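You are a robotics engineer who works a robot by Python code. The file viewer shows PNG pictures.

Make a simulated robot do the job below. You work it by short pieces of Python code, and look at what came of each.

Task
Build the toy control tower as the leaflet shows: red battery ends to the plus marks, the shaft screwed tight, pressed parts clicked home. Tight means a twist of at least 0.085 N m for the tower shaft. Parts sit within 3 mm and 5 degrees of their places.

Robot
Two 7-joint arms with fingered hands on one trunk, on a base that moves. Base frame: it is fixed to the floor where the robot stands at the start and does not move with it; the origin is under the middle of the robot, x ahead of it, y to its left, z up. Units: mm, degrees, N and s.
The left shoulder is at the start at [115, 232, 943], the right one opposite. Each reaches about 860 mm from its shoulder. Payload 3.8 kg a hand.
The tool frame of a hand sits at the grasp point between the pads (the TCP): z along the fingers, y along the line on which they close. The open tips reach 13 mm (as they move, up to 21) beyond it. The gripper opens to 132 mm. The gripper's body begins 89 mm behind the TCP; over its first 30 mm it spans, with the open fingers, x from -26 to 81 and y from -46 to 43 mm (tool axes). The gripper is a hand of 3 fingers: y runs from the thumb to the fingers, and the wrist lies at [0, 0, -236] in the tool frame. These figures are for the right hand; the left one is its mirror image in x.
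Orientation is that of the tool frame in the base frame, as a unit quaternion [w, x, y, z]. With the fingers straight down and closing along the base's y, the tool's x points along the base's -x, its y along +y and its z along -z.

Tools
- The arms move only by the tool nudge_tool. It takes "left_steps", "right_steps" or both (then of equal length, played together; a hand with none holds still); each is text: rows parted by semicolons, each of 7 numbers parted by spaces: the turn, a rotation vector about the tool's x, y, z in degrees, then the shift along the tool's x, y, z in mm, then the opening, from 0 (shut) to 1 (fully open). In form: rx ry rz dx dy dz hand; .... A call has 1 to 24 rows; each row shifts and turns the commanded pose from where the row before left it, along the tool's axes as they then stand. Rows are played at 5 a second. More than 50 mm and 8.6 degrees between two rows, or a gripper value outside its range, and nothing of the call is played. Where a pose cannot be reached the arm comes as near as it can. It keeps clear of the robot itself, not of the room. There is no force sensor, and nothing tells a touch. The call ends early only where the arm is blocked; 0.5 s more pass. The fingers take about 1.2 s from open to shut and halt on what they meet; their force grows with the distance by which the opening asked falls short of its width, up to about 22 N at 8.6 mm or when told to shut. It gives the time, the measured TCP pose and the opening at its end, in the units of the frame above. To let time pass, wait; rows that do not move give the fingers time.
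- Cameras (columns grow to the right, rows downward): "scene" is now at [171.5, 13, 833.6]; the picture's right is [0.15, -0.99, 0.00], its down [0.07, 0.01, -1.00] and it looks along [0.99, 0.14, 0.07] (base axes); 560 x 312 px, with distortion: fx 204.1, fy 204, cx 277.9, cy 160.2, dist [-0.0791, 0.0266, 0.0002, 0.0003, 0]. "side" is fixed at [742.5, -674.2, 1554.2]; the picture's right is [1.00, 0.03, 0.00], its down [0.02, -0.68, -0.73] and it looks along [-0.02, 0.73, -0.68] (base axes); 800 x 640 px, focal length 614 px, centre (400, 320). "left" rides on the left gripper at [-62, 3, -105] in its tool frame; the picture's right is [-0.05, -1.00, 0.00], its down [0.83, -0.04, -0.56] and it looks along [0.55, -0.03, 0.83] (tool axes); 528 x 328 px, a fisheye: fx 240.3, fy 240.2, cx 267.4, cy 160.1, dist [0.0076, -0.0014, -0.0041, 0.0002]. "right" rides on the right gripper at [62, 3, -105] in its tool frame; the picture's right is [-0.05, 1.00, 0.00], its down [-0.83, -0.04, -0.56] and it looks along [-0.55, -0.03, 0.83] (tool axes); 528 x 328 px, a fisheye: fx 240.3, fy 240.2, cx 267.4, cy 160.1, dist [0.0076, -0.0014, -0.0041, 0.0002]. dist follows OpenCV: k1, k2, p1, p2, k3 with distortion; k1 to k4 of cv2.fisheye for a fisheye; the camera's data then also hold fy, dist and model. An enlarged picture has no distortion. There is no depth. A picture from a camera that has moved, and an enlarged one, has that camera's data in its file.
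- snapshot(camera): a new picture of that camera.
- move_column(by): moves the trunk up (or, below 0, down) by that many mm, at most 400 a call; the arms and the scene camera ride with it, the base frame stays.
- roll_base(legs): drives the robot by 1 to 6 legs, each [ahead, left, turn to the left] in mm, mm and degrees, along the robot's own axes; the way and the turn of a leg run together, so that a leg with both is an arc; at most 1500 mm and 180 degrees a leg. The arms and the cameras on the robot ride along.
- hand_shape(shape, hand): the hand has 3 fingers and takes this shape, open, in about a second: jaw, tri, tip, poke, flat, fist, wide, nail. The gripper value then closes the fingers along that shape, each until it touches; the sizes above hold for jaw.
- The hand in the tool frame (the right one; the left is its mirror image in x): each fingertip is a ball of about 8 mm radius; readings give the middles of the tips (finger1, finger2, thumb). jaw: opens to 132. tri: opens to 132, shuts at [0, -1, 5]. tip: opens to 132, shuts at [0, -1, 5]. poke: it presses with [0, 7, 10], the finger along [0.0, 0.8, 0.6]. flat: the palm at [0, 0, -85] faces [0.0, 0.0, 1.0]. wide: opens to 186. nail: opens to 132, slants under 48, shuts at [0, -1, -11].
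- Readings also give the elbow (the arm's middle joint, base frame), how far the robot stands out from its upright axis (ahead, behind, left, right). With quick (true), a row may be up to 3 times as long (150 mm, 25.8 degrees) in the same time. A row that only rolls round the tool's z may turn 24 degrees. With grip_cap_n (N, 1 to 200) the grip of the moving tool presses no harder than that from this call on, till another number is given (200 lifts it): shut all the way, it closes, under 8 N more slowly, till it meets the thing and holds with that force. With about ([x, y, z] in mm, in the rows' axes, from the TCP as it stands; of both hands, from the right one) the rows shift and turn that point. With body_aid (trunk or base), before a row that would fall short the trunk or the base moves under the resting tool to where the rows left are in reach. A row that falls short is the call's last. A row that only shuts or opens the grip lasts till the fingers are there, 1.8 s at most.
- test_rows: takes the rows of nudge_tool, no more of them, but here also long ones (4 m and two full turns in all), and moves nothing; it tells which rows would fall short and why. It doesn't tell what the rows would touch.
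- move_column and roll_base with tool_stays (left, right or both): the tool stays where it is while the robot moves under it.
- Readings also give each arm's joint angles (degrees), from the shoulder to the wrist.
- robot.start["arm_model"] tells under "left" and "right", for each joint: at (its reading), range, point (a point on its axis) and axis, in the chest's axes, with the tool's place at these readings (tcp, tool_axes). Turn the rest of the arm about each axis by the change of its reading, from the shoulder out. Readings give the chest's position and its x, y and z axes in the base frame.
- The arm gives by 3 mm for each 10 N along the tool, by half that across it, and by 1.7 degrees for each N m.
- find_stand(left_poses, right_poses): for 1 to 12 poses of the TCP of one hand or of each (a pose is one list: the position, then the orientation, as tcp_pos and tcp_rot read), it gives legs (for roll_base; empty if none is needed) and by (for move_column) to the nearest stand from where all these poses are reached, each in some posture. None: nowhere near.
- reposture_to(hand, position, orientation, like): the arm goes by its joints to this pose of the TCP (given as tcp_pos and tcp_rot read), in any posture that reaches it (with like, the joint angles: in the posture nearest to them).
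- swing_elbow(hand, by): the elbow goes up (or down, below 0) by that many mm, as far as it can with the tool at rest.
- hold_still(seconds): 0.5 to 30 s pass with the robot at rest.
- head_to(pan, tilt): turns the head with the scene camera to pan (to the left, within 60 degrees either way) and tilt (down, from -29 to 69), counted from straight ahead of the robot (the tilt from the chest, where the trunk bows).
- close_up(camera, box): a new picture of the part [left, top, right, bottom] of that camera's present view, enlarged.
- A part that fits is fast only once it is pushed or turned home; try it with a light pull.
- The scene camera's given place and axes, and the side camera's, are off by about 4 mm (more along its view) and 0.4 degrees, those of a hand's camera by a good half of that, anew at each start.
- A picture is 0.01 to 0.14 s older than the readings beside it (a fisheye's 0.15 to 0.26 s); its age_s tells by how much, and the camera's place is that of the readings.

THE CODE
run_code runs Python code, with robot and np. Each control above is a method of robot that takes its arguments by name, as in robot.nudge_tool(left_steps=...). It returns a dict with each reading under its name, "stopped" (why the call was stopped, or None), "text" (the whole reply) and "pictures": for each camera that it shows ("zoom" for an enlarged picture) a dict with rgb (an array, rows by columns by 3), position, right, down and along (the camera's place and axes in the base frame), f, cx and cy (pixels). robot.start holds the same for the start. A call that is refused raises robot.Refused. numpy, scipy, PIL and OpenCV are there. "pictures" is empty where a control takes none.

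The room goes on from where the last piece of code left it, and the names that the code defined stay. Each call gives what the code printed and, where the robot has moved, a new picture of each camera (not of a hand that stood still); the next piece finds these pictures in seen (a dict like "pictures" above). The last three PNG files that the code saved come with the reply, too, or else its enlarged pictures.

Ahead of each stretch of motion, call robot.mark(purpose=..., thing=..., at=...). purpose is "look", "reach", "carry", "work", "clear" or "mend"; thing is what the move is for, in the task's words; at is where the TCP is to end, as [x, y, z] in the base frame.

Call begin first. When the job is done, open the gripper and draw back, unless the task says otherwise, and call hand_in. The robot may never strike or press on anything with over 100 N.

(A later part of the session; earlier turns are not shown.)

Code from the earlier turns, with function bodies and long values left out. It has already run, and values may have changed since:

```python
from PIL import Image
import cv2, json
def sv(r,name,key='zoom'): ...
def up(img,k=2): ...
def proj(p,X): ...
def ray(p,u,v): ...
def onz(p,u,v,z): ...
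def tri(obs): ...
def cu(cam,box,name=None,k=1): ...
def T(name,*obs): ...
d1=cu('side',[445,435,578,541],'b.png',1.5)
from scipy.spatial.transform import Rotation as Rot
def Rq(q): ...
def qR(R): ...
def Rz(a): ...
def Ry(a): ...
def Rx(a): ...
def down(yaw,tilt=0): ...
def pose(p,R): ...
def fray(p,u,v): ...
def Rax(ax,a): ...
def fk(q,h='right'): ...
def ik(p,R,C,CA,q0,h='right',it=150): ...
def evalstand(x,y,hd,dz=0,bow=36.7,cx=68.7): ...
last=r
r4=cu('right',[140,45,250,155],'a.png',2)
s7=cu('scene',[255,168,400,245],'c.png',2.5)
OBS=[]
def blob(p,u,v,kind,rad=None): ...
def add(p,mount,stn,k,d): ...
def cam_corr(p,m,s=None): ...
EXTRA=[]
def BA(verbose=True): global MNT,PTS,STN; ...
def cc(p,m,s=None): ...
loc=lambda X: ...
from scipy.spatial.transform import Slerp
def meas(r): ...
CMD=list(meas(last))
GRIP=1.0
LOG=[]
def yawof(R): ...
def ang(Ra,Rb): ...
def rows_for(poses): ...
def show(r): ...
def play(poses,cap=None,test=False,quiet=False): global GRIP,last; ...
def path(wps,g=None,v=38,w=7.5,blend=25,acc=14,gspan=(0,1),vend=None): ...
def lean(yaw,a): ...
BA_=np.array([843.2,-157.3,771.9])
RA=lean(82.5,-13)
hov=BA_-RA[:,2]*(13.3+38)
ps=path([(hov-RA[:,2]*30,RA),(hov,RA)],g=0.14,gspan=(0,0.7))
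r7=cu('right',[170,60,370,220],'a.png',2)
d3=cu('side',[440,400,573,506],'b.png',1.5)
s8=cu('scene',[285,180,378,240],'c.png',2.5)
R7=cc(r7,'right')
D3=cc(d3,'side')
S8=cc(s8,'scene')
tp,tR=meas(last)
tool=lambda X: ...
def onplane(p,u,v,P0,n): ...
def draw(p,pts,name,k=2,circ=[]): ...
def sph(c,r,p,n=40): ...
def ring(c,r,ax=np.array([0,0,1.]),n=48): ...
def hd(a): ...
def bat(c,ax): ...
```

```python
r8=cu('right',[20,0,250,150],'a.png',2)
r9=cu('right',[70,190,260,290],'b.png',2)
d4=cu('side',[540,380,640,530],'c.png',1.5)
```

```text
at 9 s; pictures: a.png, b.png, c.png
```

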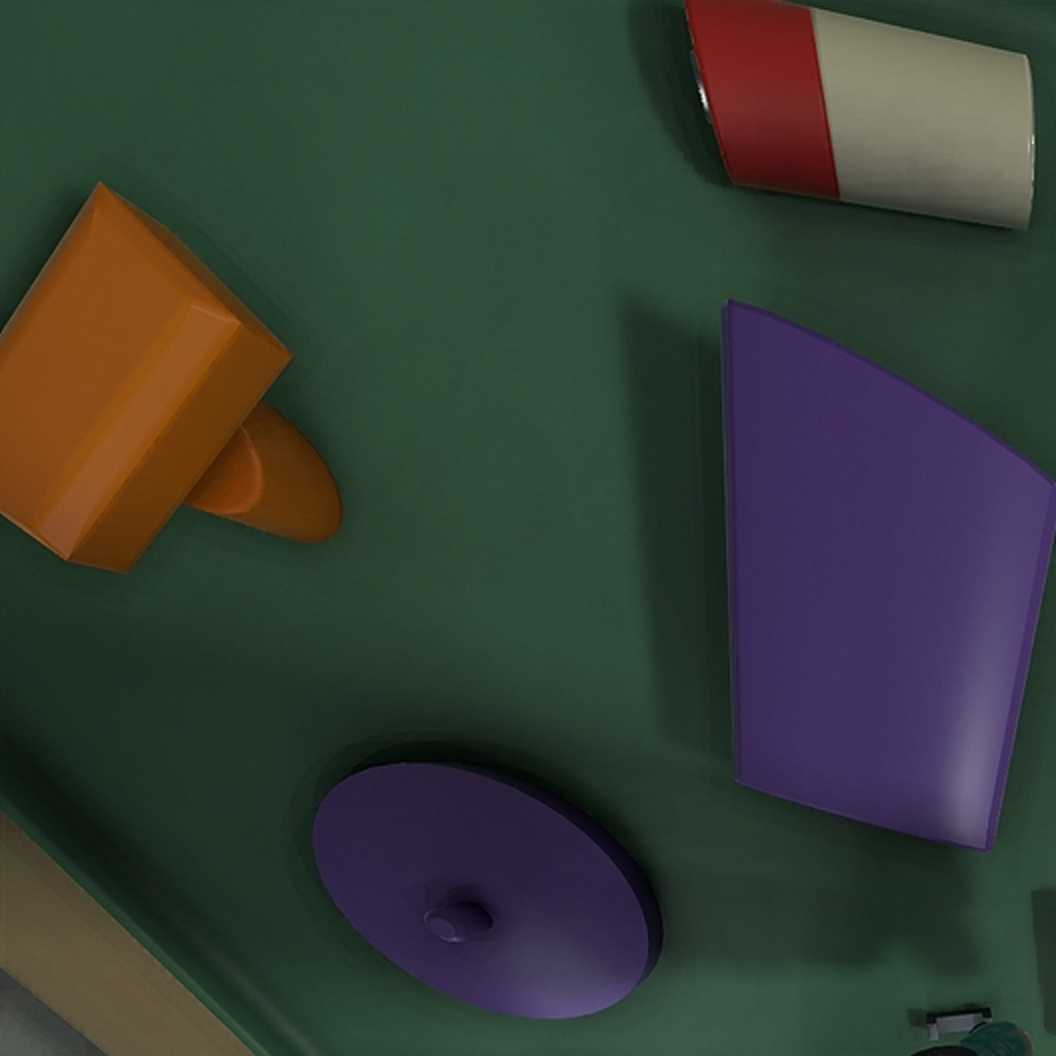

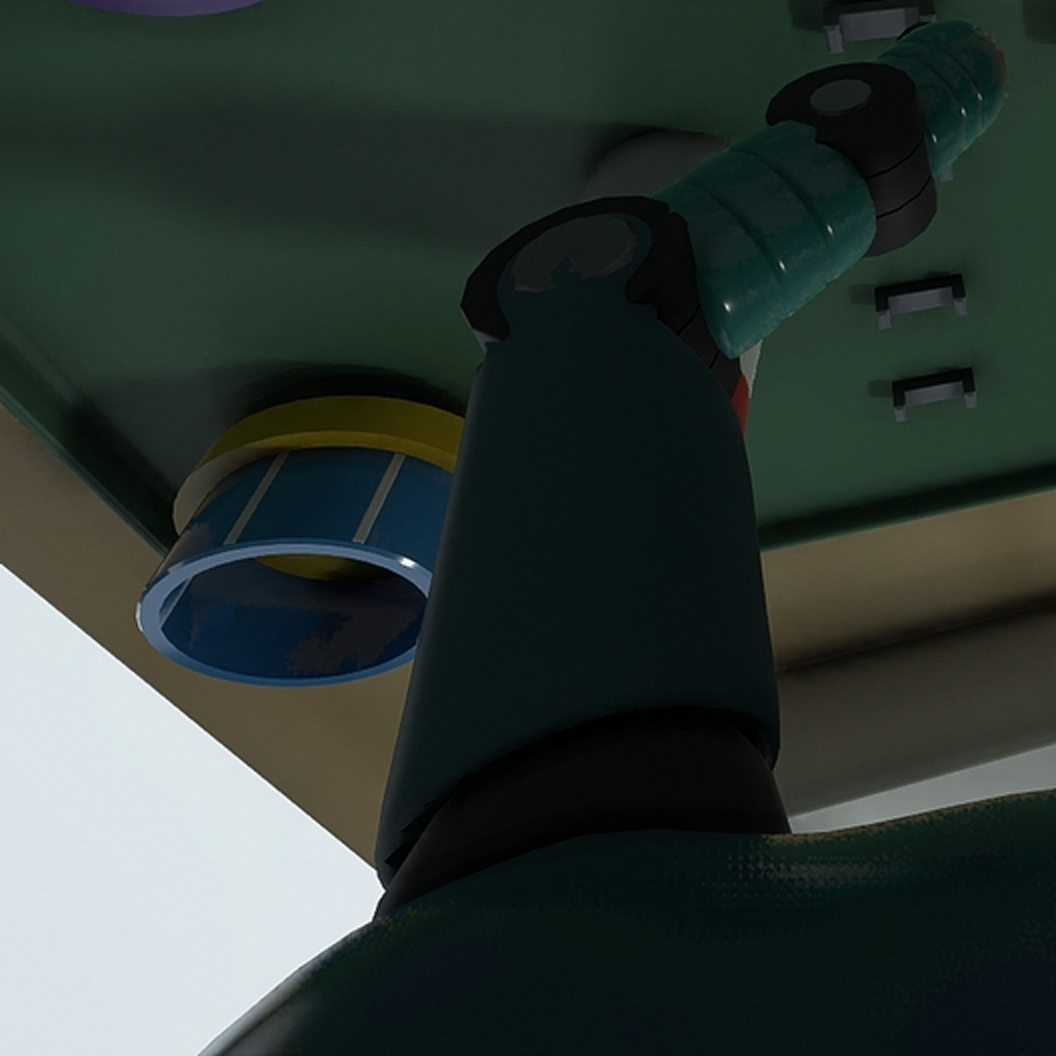

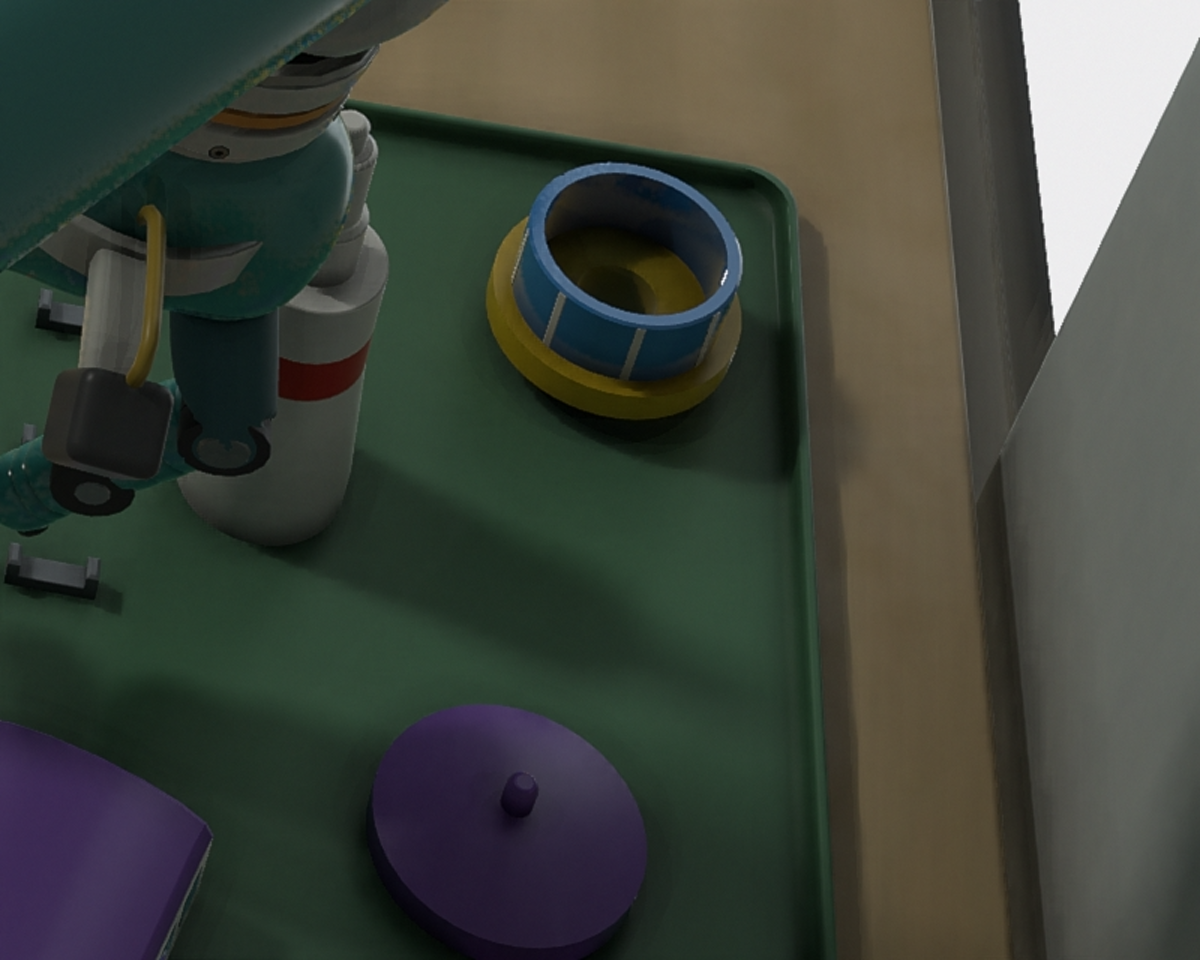

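```python
OBS[:]=[o for o in OBS if not(o[3]=='CAB' and o[2]=='side')]
add(r7,'right','r7',2,dict(C1b=(192,548),C3a=(354,891),C3b=(256,908),C4a=(366,1010),C4b=(278,1028),Am=(516,259),BFLt=(322,137)))
add(r8,'right','r7',2,dict(RP=(439,922),BBLt=(736,782),BFLt=(991,851),BBRt=(726,301)))
add(r4,'right','r3',2,dict(C1a=(408,522),C1b=(374,607),C2a=(584,620),C2b=(549,700),C3a=(785,730),C3b=(748,803),C4a=(942,814),C4b=(902,886),Ap=(541,392)))
add(d1,'side','side',1.5,dict(C1a=(484,278),C1b=(596,299),C2a=(504,111),C2b=(613,131),Am=(264,446)))
add(d4,'side','side',1.5,dict(CAB=(635,245),RP=(522,780),SH=(355,118)))
add(s7,'scene','s6',2.5,dict(C4a=(196,585),C4b=(197,563),C3a=(332,585),C3b=(329,563),C2a=(497,584),C2b=(489,562),C1a=(636,584),C1b=(621,562),Ap=(611,641)))
add(s8,'scene','s8',2.5,dict(C3a=(164,610),C3b=(161,579),C2a=(387,609),C2b=(374,579),C1a=(572,608),C1b=(553,577),W1=(943,595),W2=(1032,602),W3=(1123,610),W4=(1217,619),BFLb=(886,665),BFRb=(1281,701),Ap=(539,686)))
def fixobs(p,m,s,X,uv,k,sg):
    def f(M,S,XX):
        c,A=cam_corr(p,M[m],S.get(s)); Y=(X-c)@A
        return (Y[:2]/Y[2]*p['f']+[p['cx'],p['cy']]-np.array(uv)/k)/sg
    EXTRA.append(f)
tips=[tp+tR@np.array(f) for f in last['right_fingertips']]
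fixobs(r7,'right','r7',tips[0],(652,480),2,2.5);fixobs(r7,'right','r7',tips[1],(651,661),2,2.5);fixobs(r7,'right','r7',tips[2],(345,586),2,2.5)
fixobs(d3,'side','side',tips[0],(322,518),1.5,2.5);fixobs(d3,'side','side',tips[2],(536,517),1.5,2.5)
fixobs(s8,'scene','s8',tips[0],(765,395),2.5,2);fixobs(s8,'scene','s8',tips[1],(631,396),2.5,2)
BA()
```

```text
rms 0.631577244312376
side [3.86, -0.4, -0.5, 0.14, -0.06, -0.08]
scene [-1.06, -1.69, 2.37, 0.09, -0.13, 0.51]
right [-2.13, -2.52, -2.06, -0.18, 0.21, 0.33]
left [-0.21, 0.64, 0.96, 0.29, 0.01, 0.02]
  l2 [-0.01, 0.04, 0.02, 0.01, 0.0, 0.0]
  r1 [-0.0, 0.08, -0.21, -0.04, 0.01, 0.01]
  r3 [0.27, 0.01, 0.19, -0.01, -0.02, 0.05]
  r7 [-0.41, -0.22, -0.03, 0.03, 0.02, -0.04]
  s1 [0.04, 0.04, 0.02, -0.02, 0.01, 0.01]
  s4 [0.04, -0.3, 0.27, 0.04, 0.0, -0.0]
  s6 [0.01, 0.17, -0.1, -0.01, -0.02, -0.01]
  s8 [-0.1, 0.04, -0.18, -0.01, -0.0, 0.02]
  res r3 RP [-2.6  1.3]
  res r7 RP [1.3 2.4]
  res r7 BBRt [-2.   0.4]
Am [ 839.1 -180.   770.8]
Ap [ 845.9 -131.5  772. ]
B2m [ 825.  -305.9  771.3]
BBLt [ 910.3 -229.5  787.8]
BBRt [ 879.9 -286.9  788.4]
BFLb [ 861.7 -203.8  765. ]
BFLt [ 861.7 -204.1  788.9]
BFRb [ 831.4 -261.4  765.2]
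BFRt [ 831.4 -261.5  788.9]
BL1 [750.2  57.8 789.6]
BL2 [767.3  51.  789.6]
BR1 [736.1  23.1 789.5]
BR2 [753.1  15.9 789.4]
C1a [ 876.5 -149.3  774. ]
C1b [ 894.6 -152.6  773.9]
C2a [ 882.8 -116.1  774.1]
C2b [ 900.9 -119.3  773.7]
C3a [890.8 -76.  773.7]
C3b [908.4 -79.2 773.6]
C4a [897.1 -42.9 773.5]
C4b [914.8 -45.7 773.5]
CAB [1027.6  -78.4  803. ]
D1 [707.2  78.9 779. ]
D2 [697.3  54.8 779. ]
D3 [687.5  30.7 779. ]
D4 [677.6   6.6 779. ]
D5 [667.8 -17.5 779. ]
D6 [657.9 -41.5 779.1]
FL1 [724.3  68.4 789.6]
FL2 [741.4  61.7 789.6]
FR1 [710.1  33.4 789.7]
FR2 [727.   26.7 789.5]
MB [748.6  29.4 779.6]
MF [728.7  54.8 779.1]
PB [754.6  44.3 779. ]
PF [722.7  40.1 779.8]
RAD [ 964.5 -288.4  790.4]
RP [ 978.6 -215.7  790.5]
SH [ 938.8 -119.9  895.9]
ST [706.  -37.3 797.7]
W1 [ 857.1 -212.7  778.7]
W2 [ 850.1 -226.   778.8]
W3 [ 843.1 -239.2  778.8]
W4 [ 836.  -252.4  778.9]
at 9 s; pictures: none, as the robot has not moved
```

```python
BA_=np.array([842.5,-155.9,771.7]); RA=lean(82.0,-12.5)
bias=meas(last)[0]-CMD[0]
gp=BA_-RA@np.array([0,-1.8,10.4])-bias
robot.mark(purpose='reach',thing='battery',at=list(gp))
ps=path([(gp-RA[:,2]*18,RA),(gp,RA)],v=14,acc=6,blend=8,vend=3)
play(ps)
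r10=cu('right',[190,90,350,220],'a.png',2)
s9=cu('scene',[285,200,378,252],'b.png',2.5)
```

```text
t 10.8 stop None | tcp [ 843.2 -155.7  781.9] yaw 81.8 | err [ 1.  -0.4  0.3] rot [-0.01, -0.2, -0.16] | gap 17.9 [[12.1, 17.2, 5.6], [-11.5, 16.9, 4.7], [0.2, -17.6, 4.0]] | q [115.3, 94.8, -97.8, 98.0, -68.0, 78.4, 55.7]
at 11 s; pictures: scene, right, side, a.png, b.png
```

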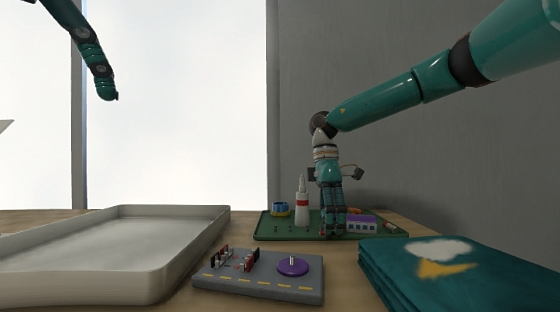

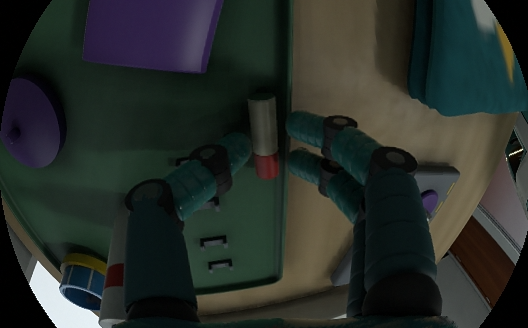

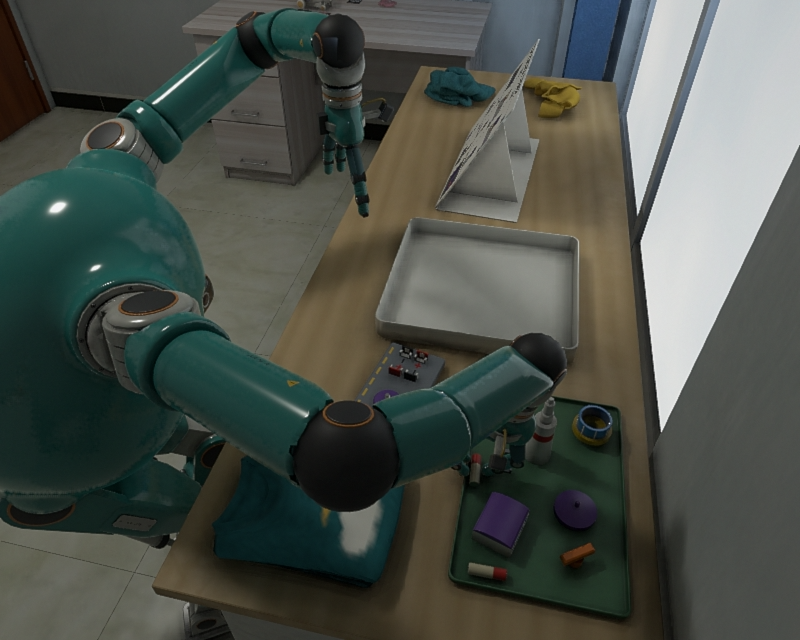

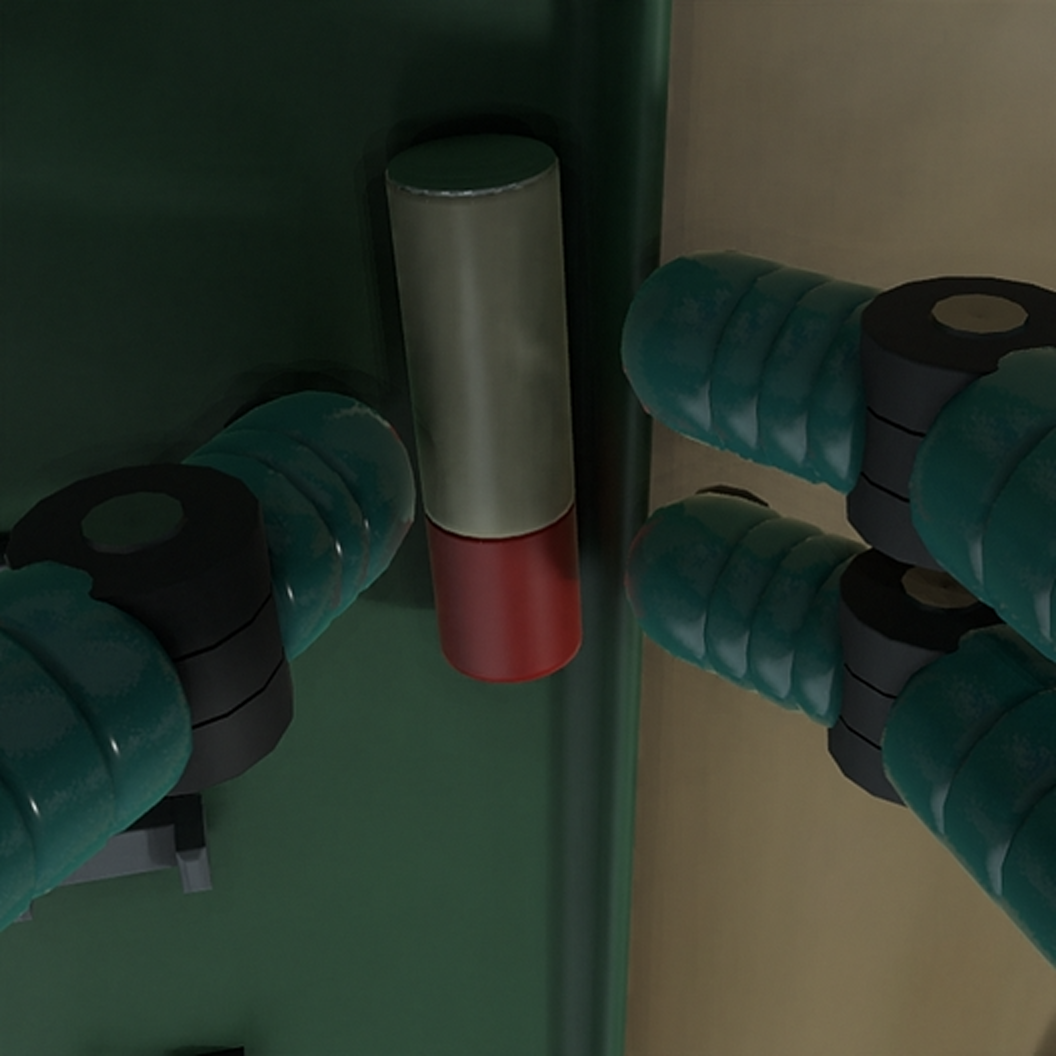

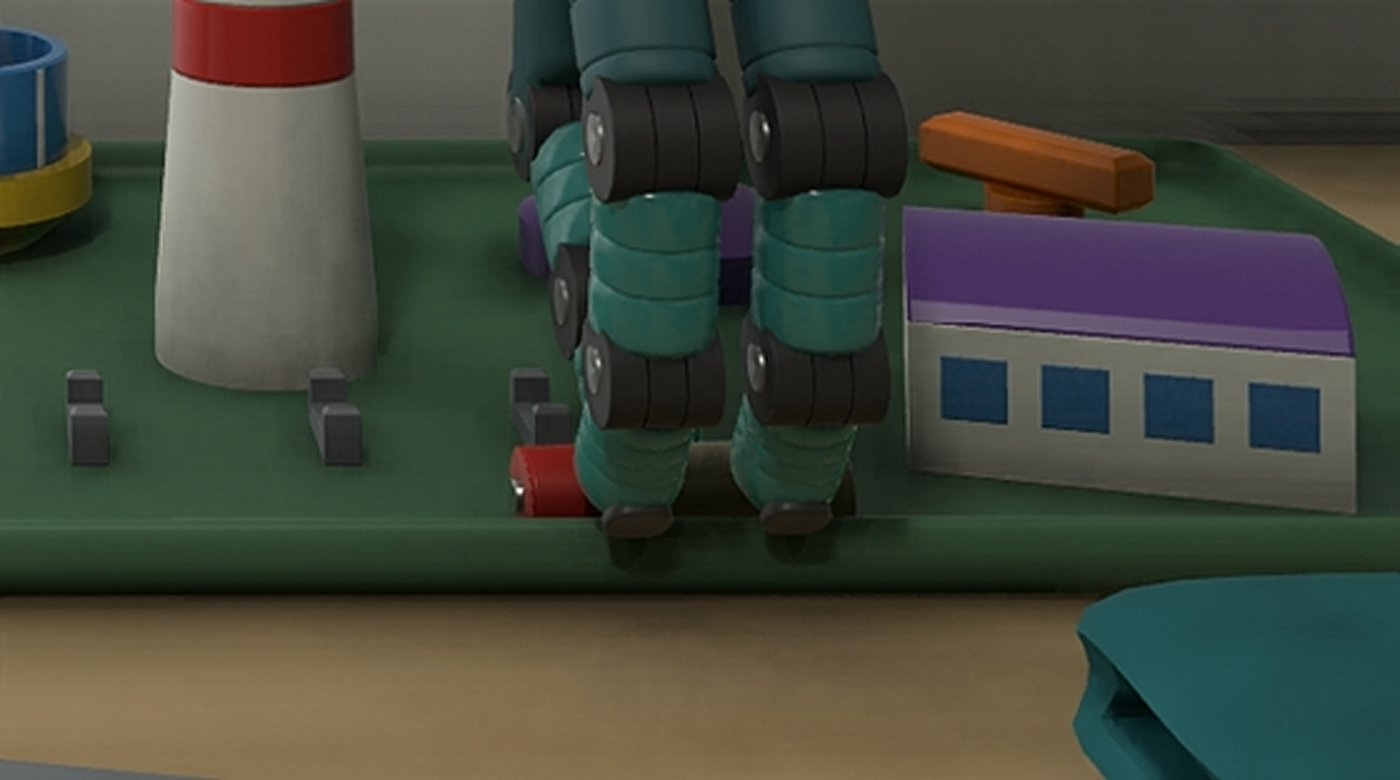

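```python
p=CMD[0]+hd(-8)*1.5; R=CMD[1]
play([(p,R,0.0),(p,R,0.0)],cap=8)
r10=cu('right',[190,90,350,220],'a.png',2)
```

```text
t 11.6 stop None | tcp [ 844.8 -155.6  784.6] yaw 81.8 | err [ 1.1 -0.1  3. ] rot [0.0, -0.04, -0.16] | gap 6.5 [[12.1, 14.8, 5.9], [-11.8, 14.4, 5.8], [0.0, -11.0, 4.0]] | q [115.3, 94.7, -97.7, 97.7, -67.9, 78.5, 55.6]
at 12 s; pictures: scene, right, side, a.png
```

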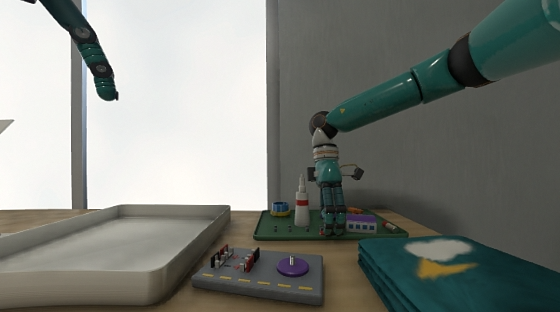

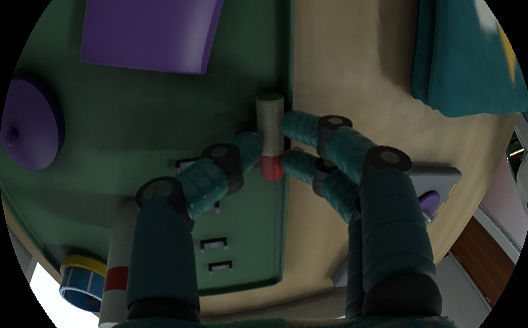

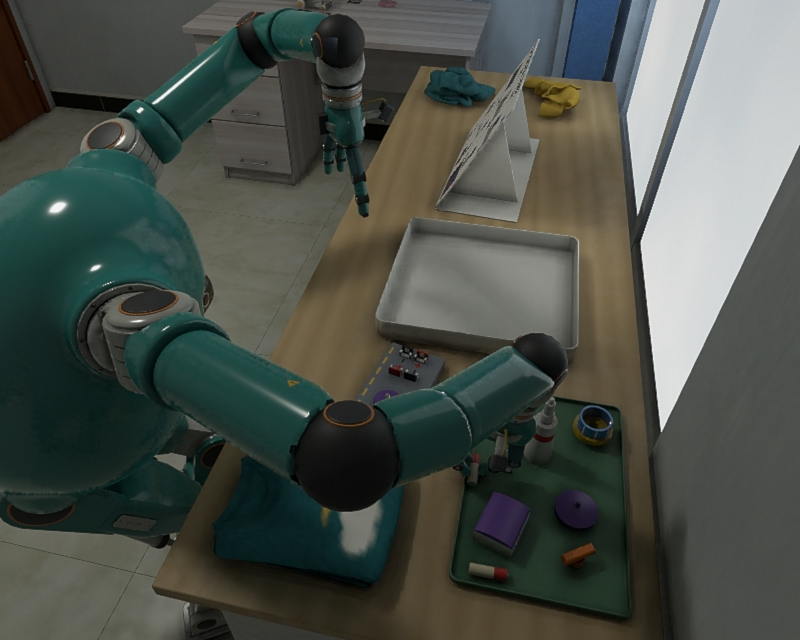

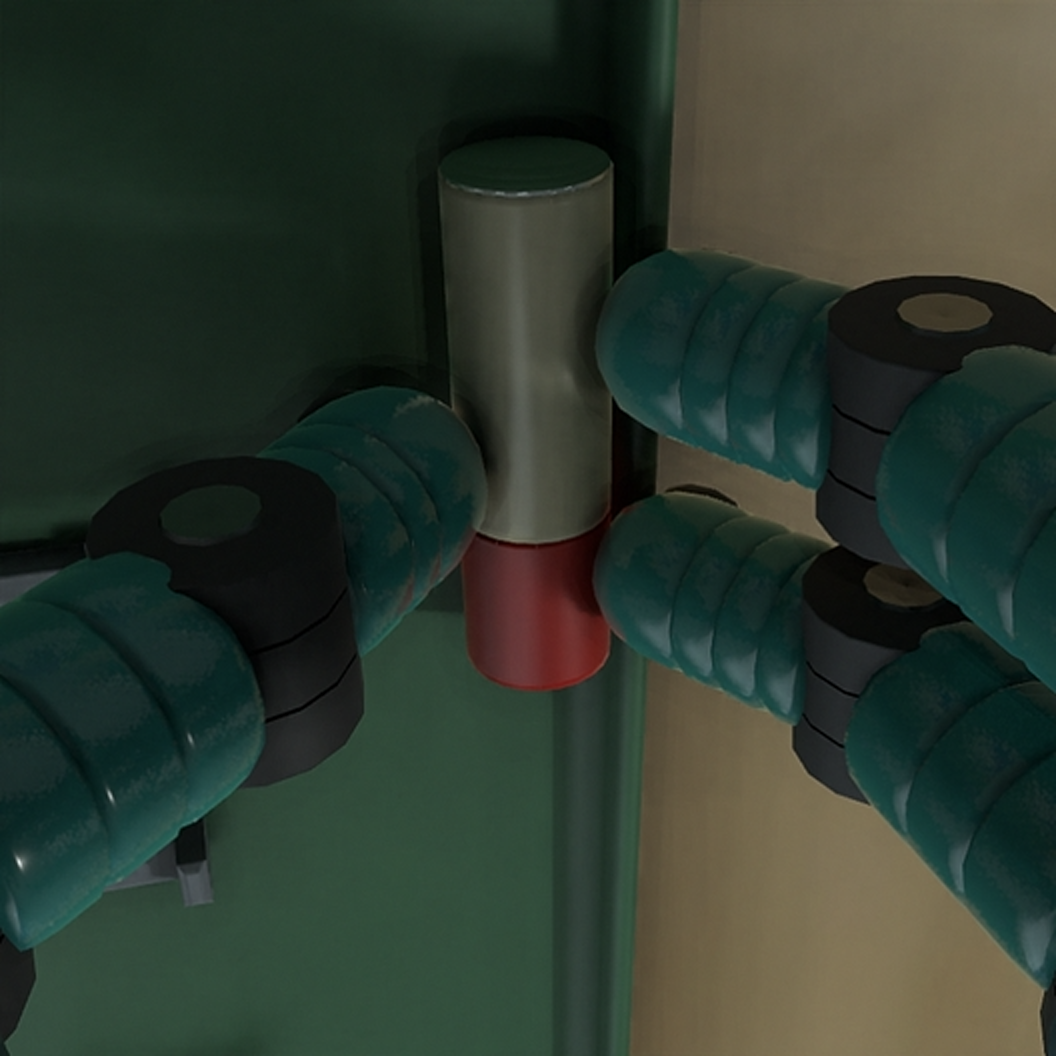

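```python
d5=cu('side',[420,420,553,526],'a.png',1.5)
s9=cu('scene',[285,200,378,252],'b.png',2.5)
tp,tR=meas(last)
for f in last['right_fingertips']: print(tp+tR@np.array(f))
R10=cc(r10,'right'); D5=cc(d5,'side')
print(onz(R10,526/2,165/2,771.7))
```

```text
[ 827.5 -165.3  782. ]
[ 831.3 -141.7  782. ]
[ 854.6 -157.   778.3]
[ 837.3 -181.5  771.7]
at 12 s; pictures: a.png, b.png
```

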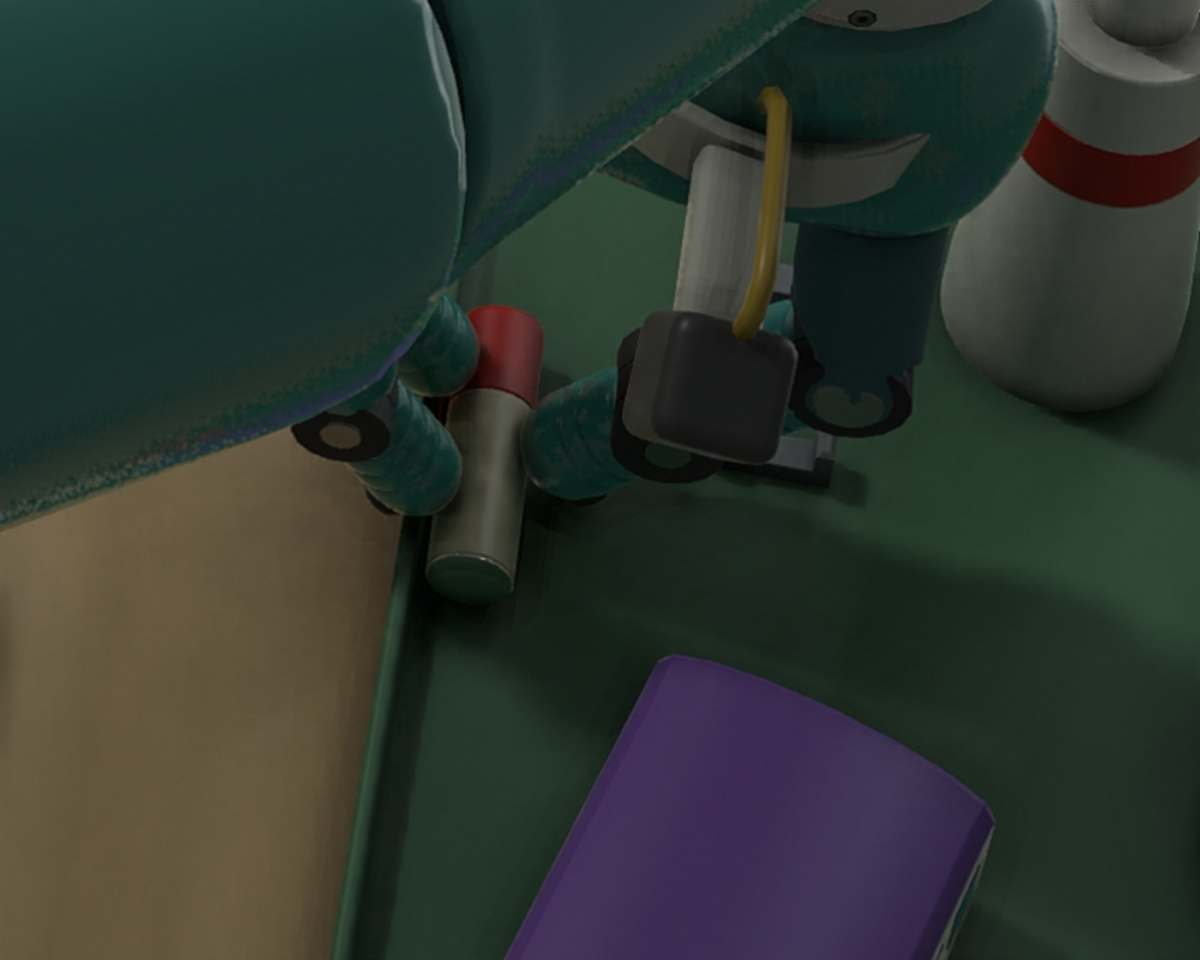

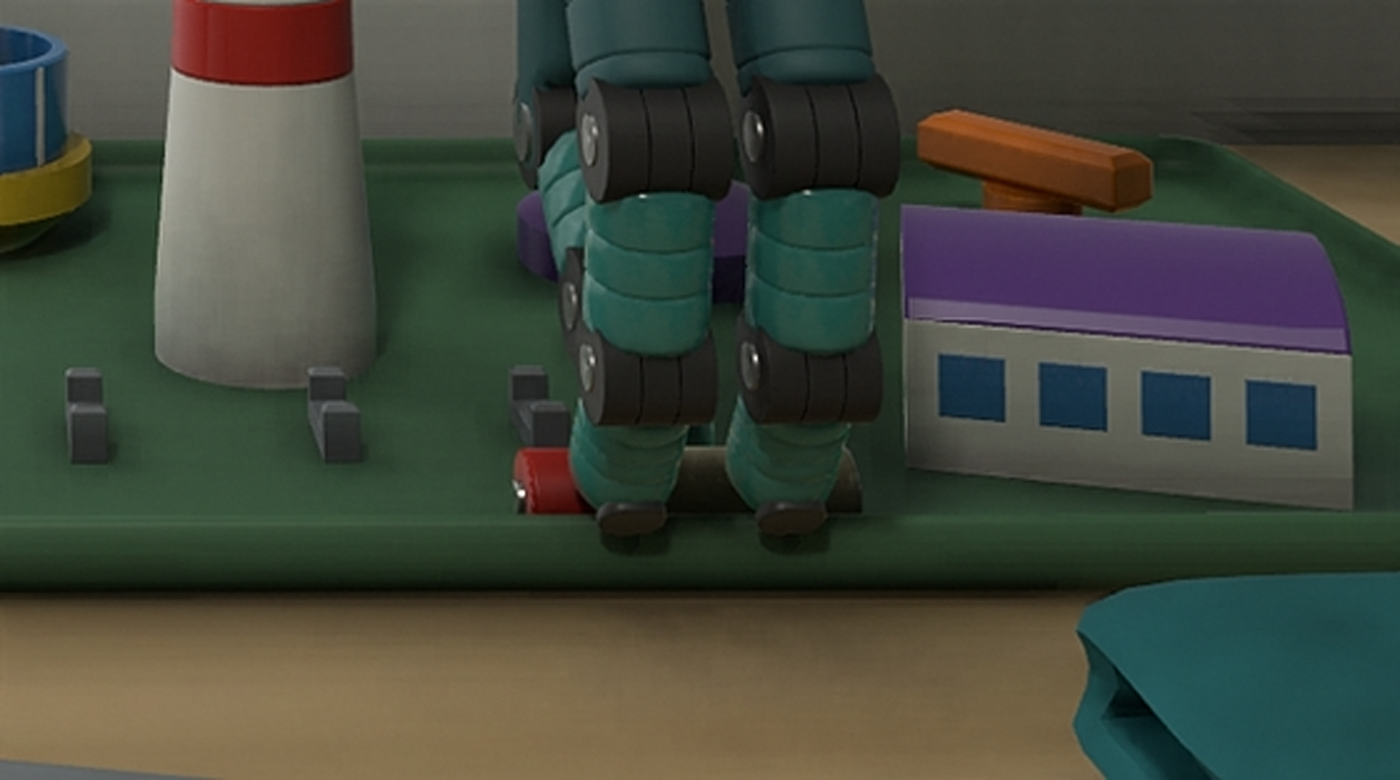

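```python
for r in LOG[-3:]:
    C=np.array(r['chest position']); CA=np.array(r['chest axes']).T
    print(C,r['chest axes'][0],r['right_tcp_pos'],C+CA@fk(r['right_joint angles'])[0],r['right_elbow'],r['pictures'].keys(),r['left_tcp_pos'],r['trunk travel left (down, up)'])
    print('   ',[ (k,p['position'],p['age_s']) for k,p in r['pictures'].items()])
print(s9['position'],r10['position'])
A_,B_=LOG[-2]['pictures'],LOG[-1]['pictures']
def flow(a,b,pts,w=10):
    ga=cv2.cvtColor(a,cv2.COLOR_RGB2GRAY); gb=cv2.cvtColor(b,cv2.COLOR_RGB2GRAY)
    q,st,_=cv2.calcOpticalFlowPyrLK(ga,gb,np.float32(pts).reshape(-1,1,2),None,winSize=(2*w+1,2*w+1),maxLevel=1); return np.round(q.reshape(-1,2)-pts,2).tolist()
for cam,pts in dict(side=[(503,440),(535,355),(545,400),(350,420),(593,425)],scene=[(357,172),(320,125),(327,152),(302,200),(292,266)],right=[(207,70),(85,62),(12,133),(213,242),(220,266),(282,283),(418,105),(458,170)]).items():
    if cam in A_ and cam in B_: print(cam,flow(A_[cam]['rgb'],B_[cam]['rgb'],np.array(pts,float)))
```

```text
[ 300.5   28.2 1033. ] [0.7838, 0.3601, -0.5059] [855.4, -159.5, 822.5] [ 853.7 -159.3  823.1] [689.7, -361.6, 1115.1] dict_keys([]) [627.5, 240.1, 1008.6] [-333.0, 148.0]
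    []
[ 300.5   28.2 1033. ] [0.7838, 0.3601, -0.5059] [843.2, -155.7, 781.9] [ 842.  -155.4  782.9] [690.1, -366.3, 1098.7] dict_keys([]) [627.6, 240.1, 1008.5] [-333.0, 148.0]
    []
[ 300.6   28.2 1033. ] [0.7838, 0.3601, -0.5059] [844.8, -155.6, 784.6] [ 843.3 -155.2  783.5] [690.1, -361.5, 1099.2] dict_keys([]) [627.6, 240.1, 1008.4] [-333.0, 148.0]
    []
[427.   28.6 931.2] [ 854.8 -220.7  885. ]
at 12 s; pictures: none, as the robot has not moved
```

```python
for i in range(3):
    r=robot.snapshot(camera='right'); p=r['pictures']['right']
    print(r['text'] if i==0 else '', r.keys() if i==0 else '')
    A=np.array([p['right'],p['down'],p['along']]).T
    Bt=np.array([[-0.05,1,0],[-0.83,-0.04,-0.56],[-0.55,-0.03,0.83]]).T
    print(p['position'], p['position']-tR@np.array([62,3,-105]), tR.T@(p['position']-tp))
st=robot.start; print(Rq(st['right_tcp_rot']).T@(st['pictures']['right']['position']-np.array(st['right_tcp_pos'])))
tp7,tR7=meas(LOG[0]); print(tR7.T@(r7['position']-tp7))
```

```text
taken dict_keys(['stopped', 'text', 'taken', 'pictures'])
[ 854.8 -220.7  885. ] [ 844.1 -156.5  781.8] [  63.     3.  -102.2]
 
[ 854.8 -220.7  885. ] [ 844.1 -156.5  781.8] [  63.     3.  -102.2]
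 
[ 854.8 -220.7  885. ] [ 844.1 -156.5  781.8] [  63.     3.  -102.2]
[  61.1    4.  -103.4]
[  61.5    4.9 -104.7]
at 12 s; pictures: none, as the robot has not moved
```

```python
r=robot.hold_still(seconds=0.5); show(r); last=r
p=robot.snapshot(camera='right')['pictures']['right']; tp,tR=meas(r); print(p['position'],tR.T@(p['position']-tp))
for f in r['right_fingertips']: print(tp+tR@np.array(f))
```

```text
t 12.1 stop None | tcp [ 844.1 -155.4  782.1] yaw 81.8 | err [0.4 0.1 0.5] rot [0.0, -0.04, -0.16] | gap 8.6 [[11.9, 13.0, 5.1], [-11.4, 12.3, 5.2], [0.3, -10.0, 2.2]] | q [115.3, 94.7, -97.7, 97.8, -67.9, 78.5, 55.6]
[ 854.6 -219.3  885.3] [  61.7    3.3 -105. ]
[ 828.8 -165.2  779.9]
[ 832.7 -142.3  779.7]
[ 853.3 -157.   777.8]
at 12 s; pictures: scene, side
```

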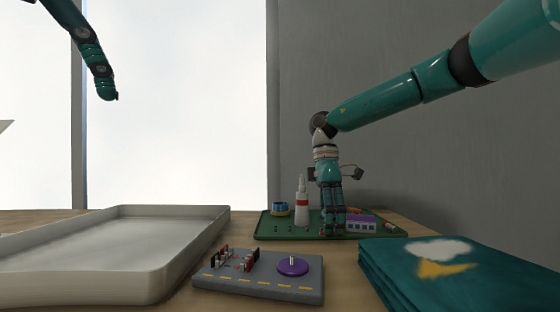

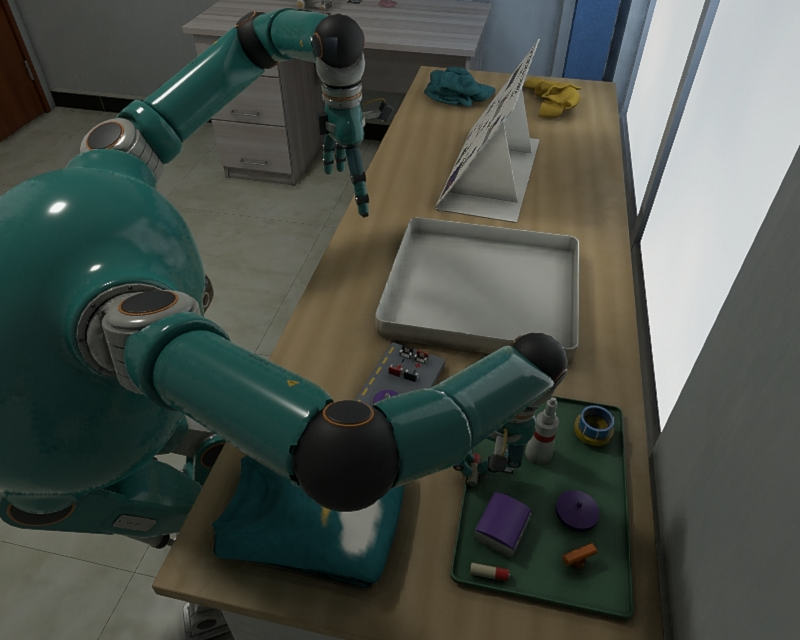

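```python
d5b=cu('side',[420,420,553,526],'a.png',1.5)
s9b=cu('scene',[285,200,378,252],'b.png',2.5)
r10b=cu('right',[220,90,320,200],'c.png',2)
```

```text
at 12 s; pictures: a.png, b.png, c.png
```

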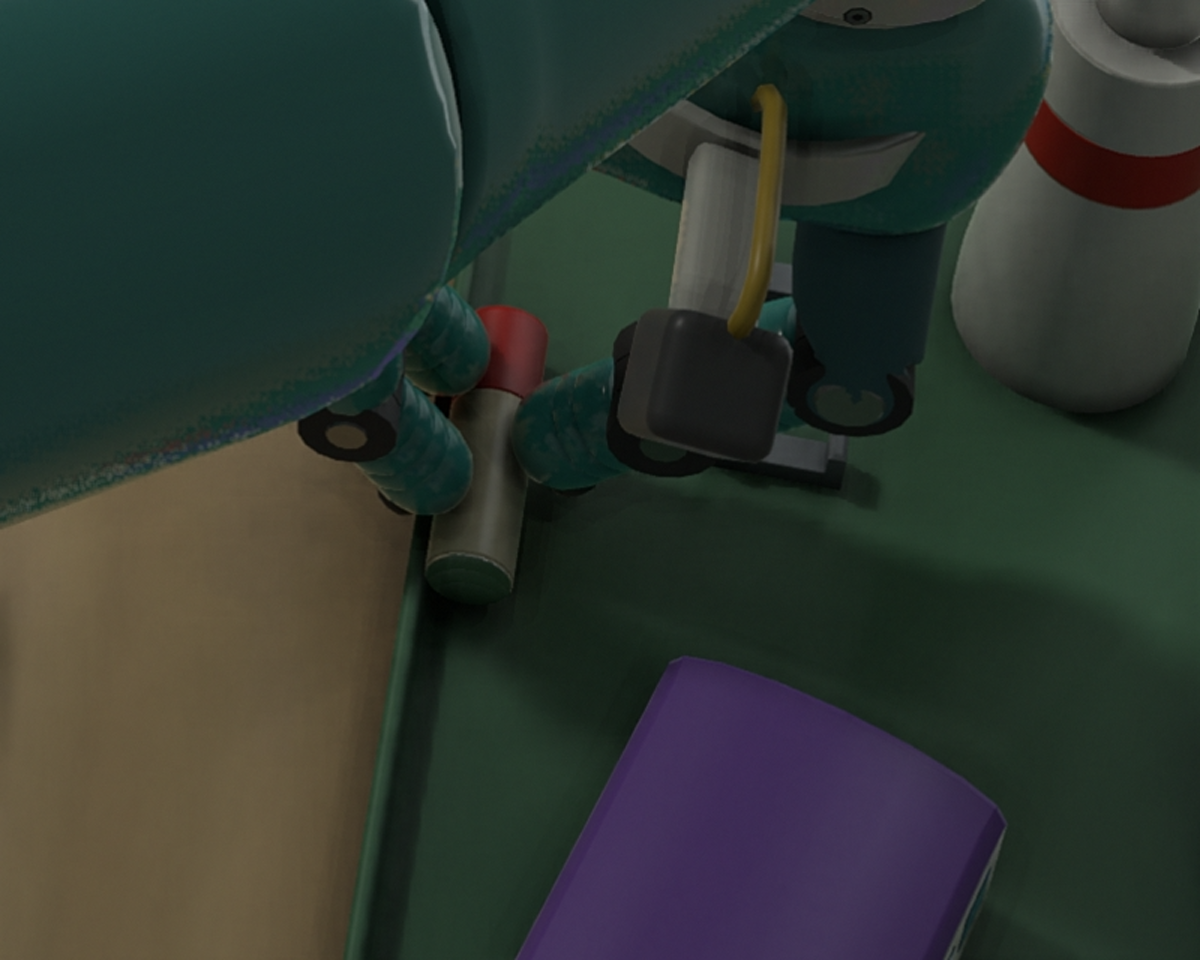

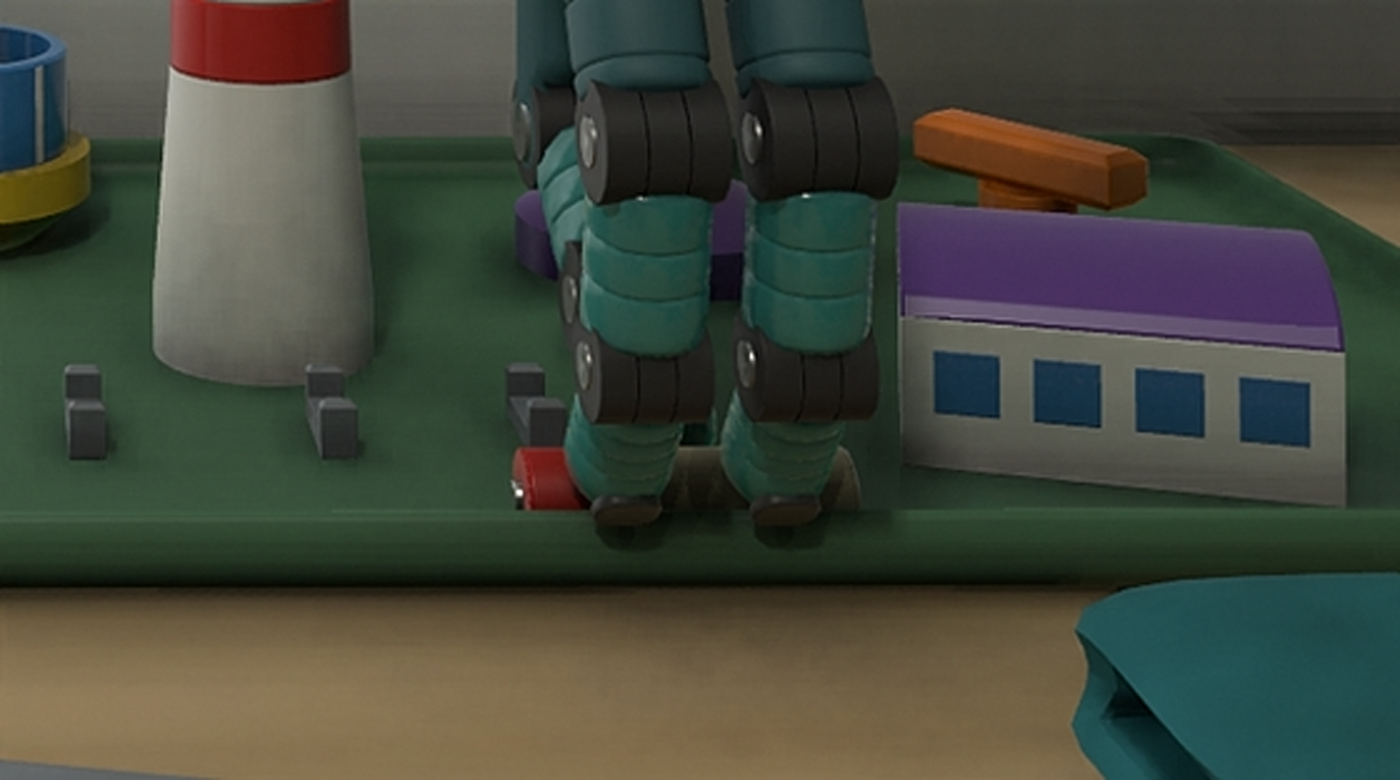

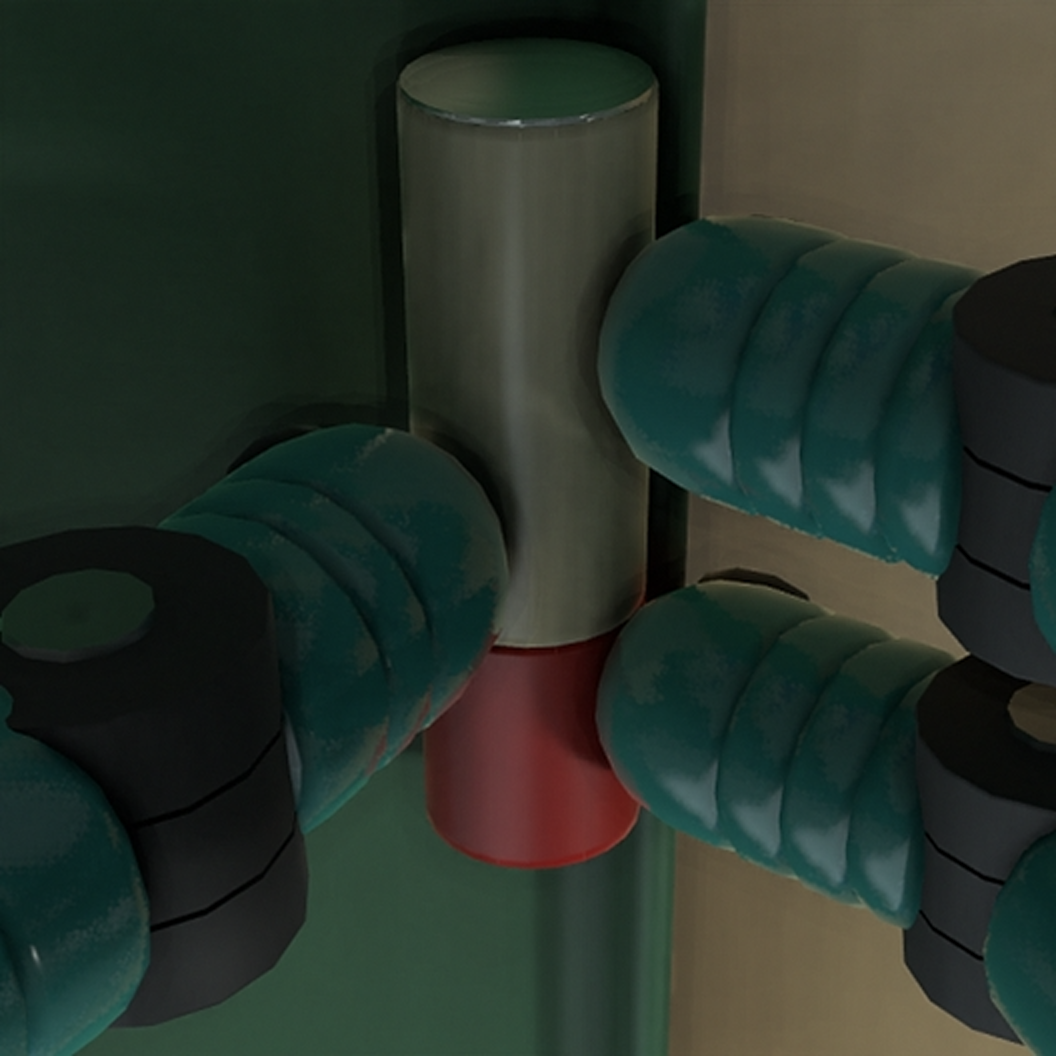

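```python
Rb=cc(r10b,'right'); Db=cc(d5b,'side'); Sb=cc(s9b,'scene')
Xm=T('Am',(Rb,528/2,82/2),(Db,469/1.5,578/1.5)); print(tR.T@(Xm-tp))
Xm=onz(Rb,528/2,82/2,771.6); print(Xm,tR.T@(Xm-tp))
print('dia',np.linalg.norm(onz(Rb,398/2,84/2,771.6)-onz(Rb,659/2,80/2,771.6)))
print('rim',onz(Db,412/1.5,600/1.5,772),onz(Db,356/1.5,950/1.5,772),onz(Rb,688/2,50/2,772),onz(Rb,655/2,1000/2,772))
c=np.array([840.8,-156,771.6])
for nm,p,k in (('a.png',Rb,2),('b.png',Db,1.5)):
    draw(p,sum([sph(tp+tR@np.array(f),8,p) for f in last['right_fingertips']],[])+bat(c,hd(81)),nm,k)
```

```text
Am [ 836.1 -178.5  768.9] [0.3 0.3]
[24.   1.7 13.9]
[ 836.8 -179.8  771.6] [25.2  1.4 11.1]
dia 14.405734337679895
rim [ 826.2 -184.5  772. ] [ 814.9 -245.6  772. ] [ 828.  -179.2  772. ] [ 840.5 -112.6  772. ]
at 12 s; pictures: a.png, b.png
```

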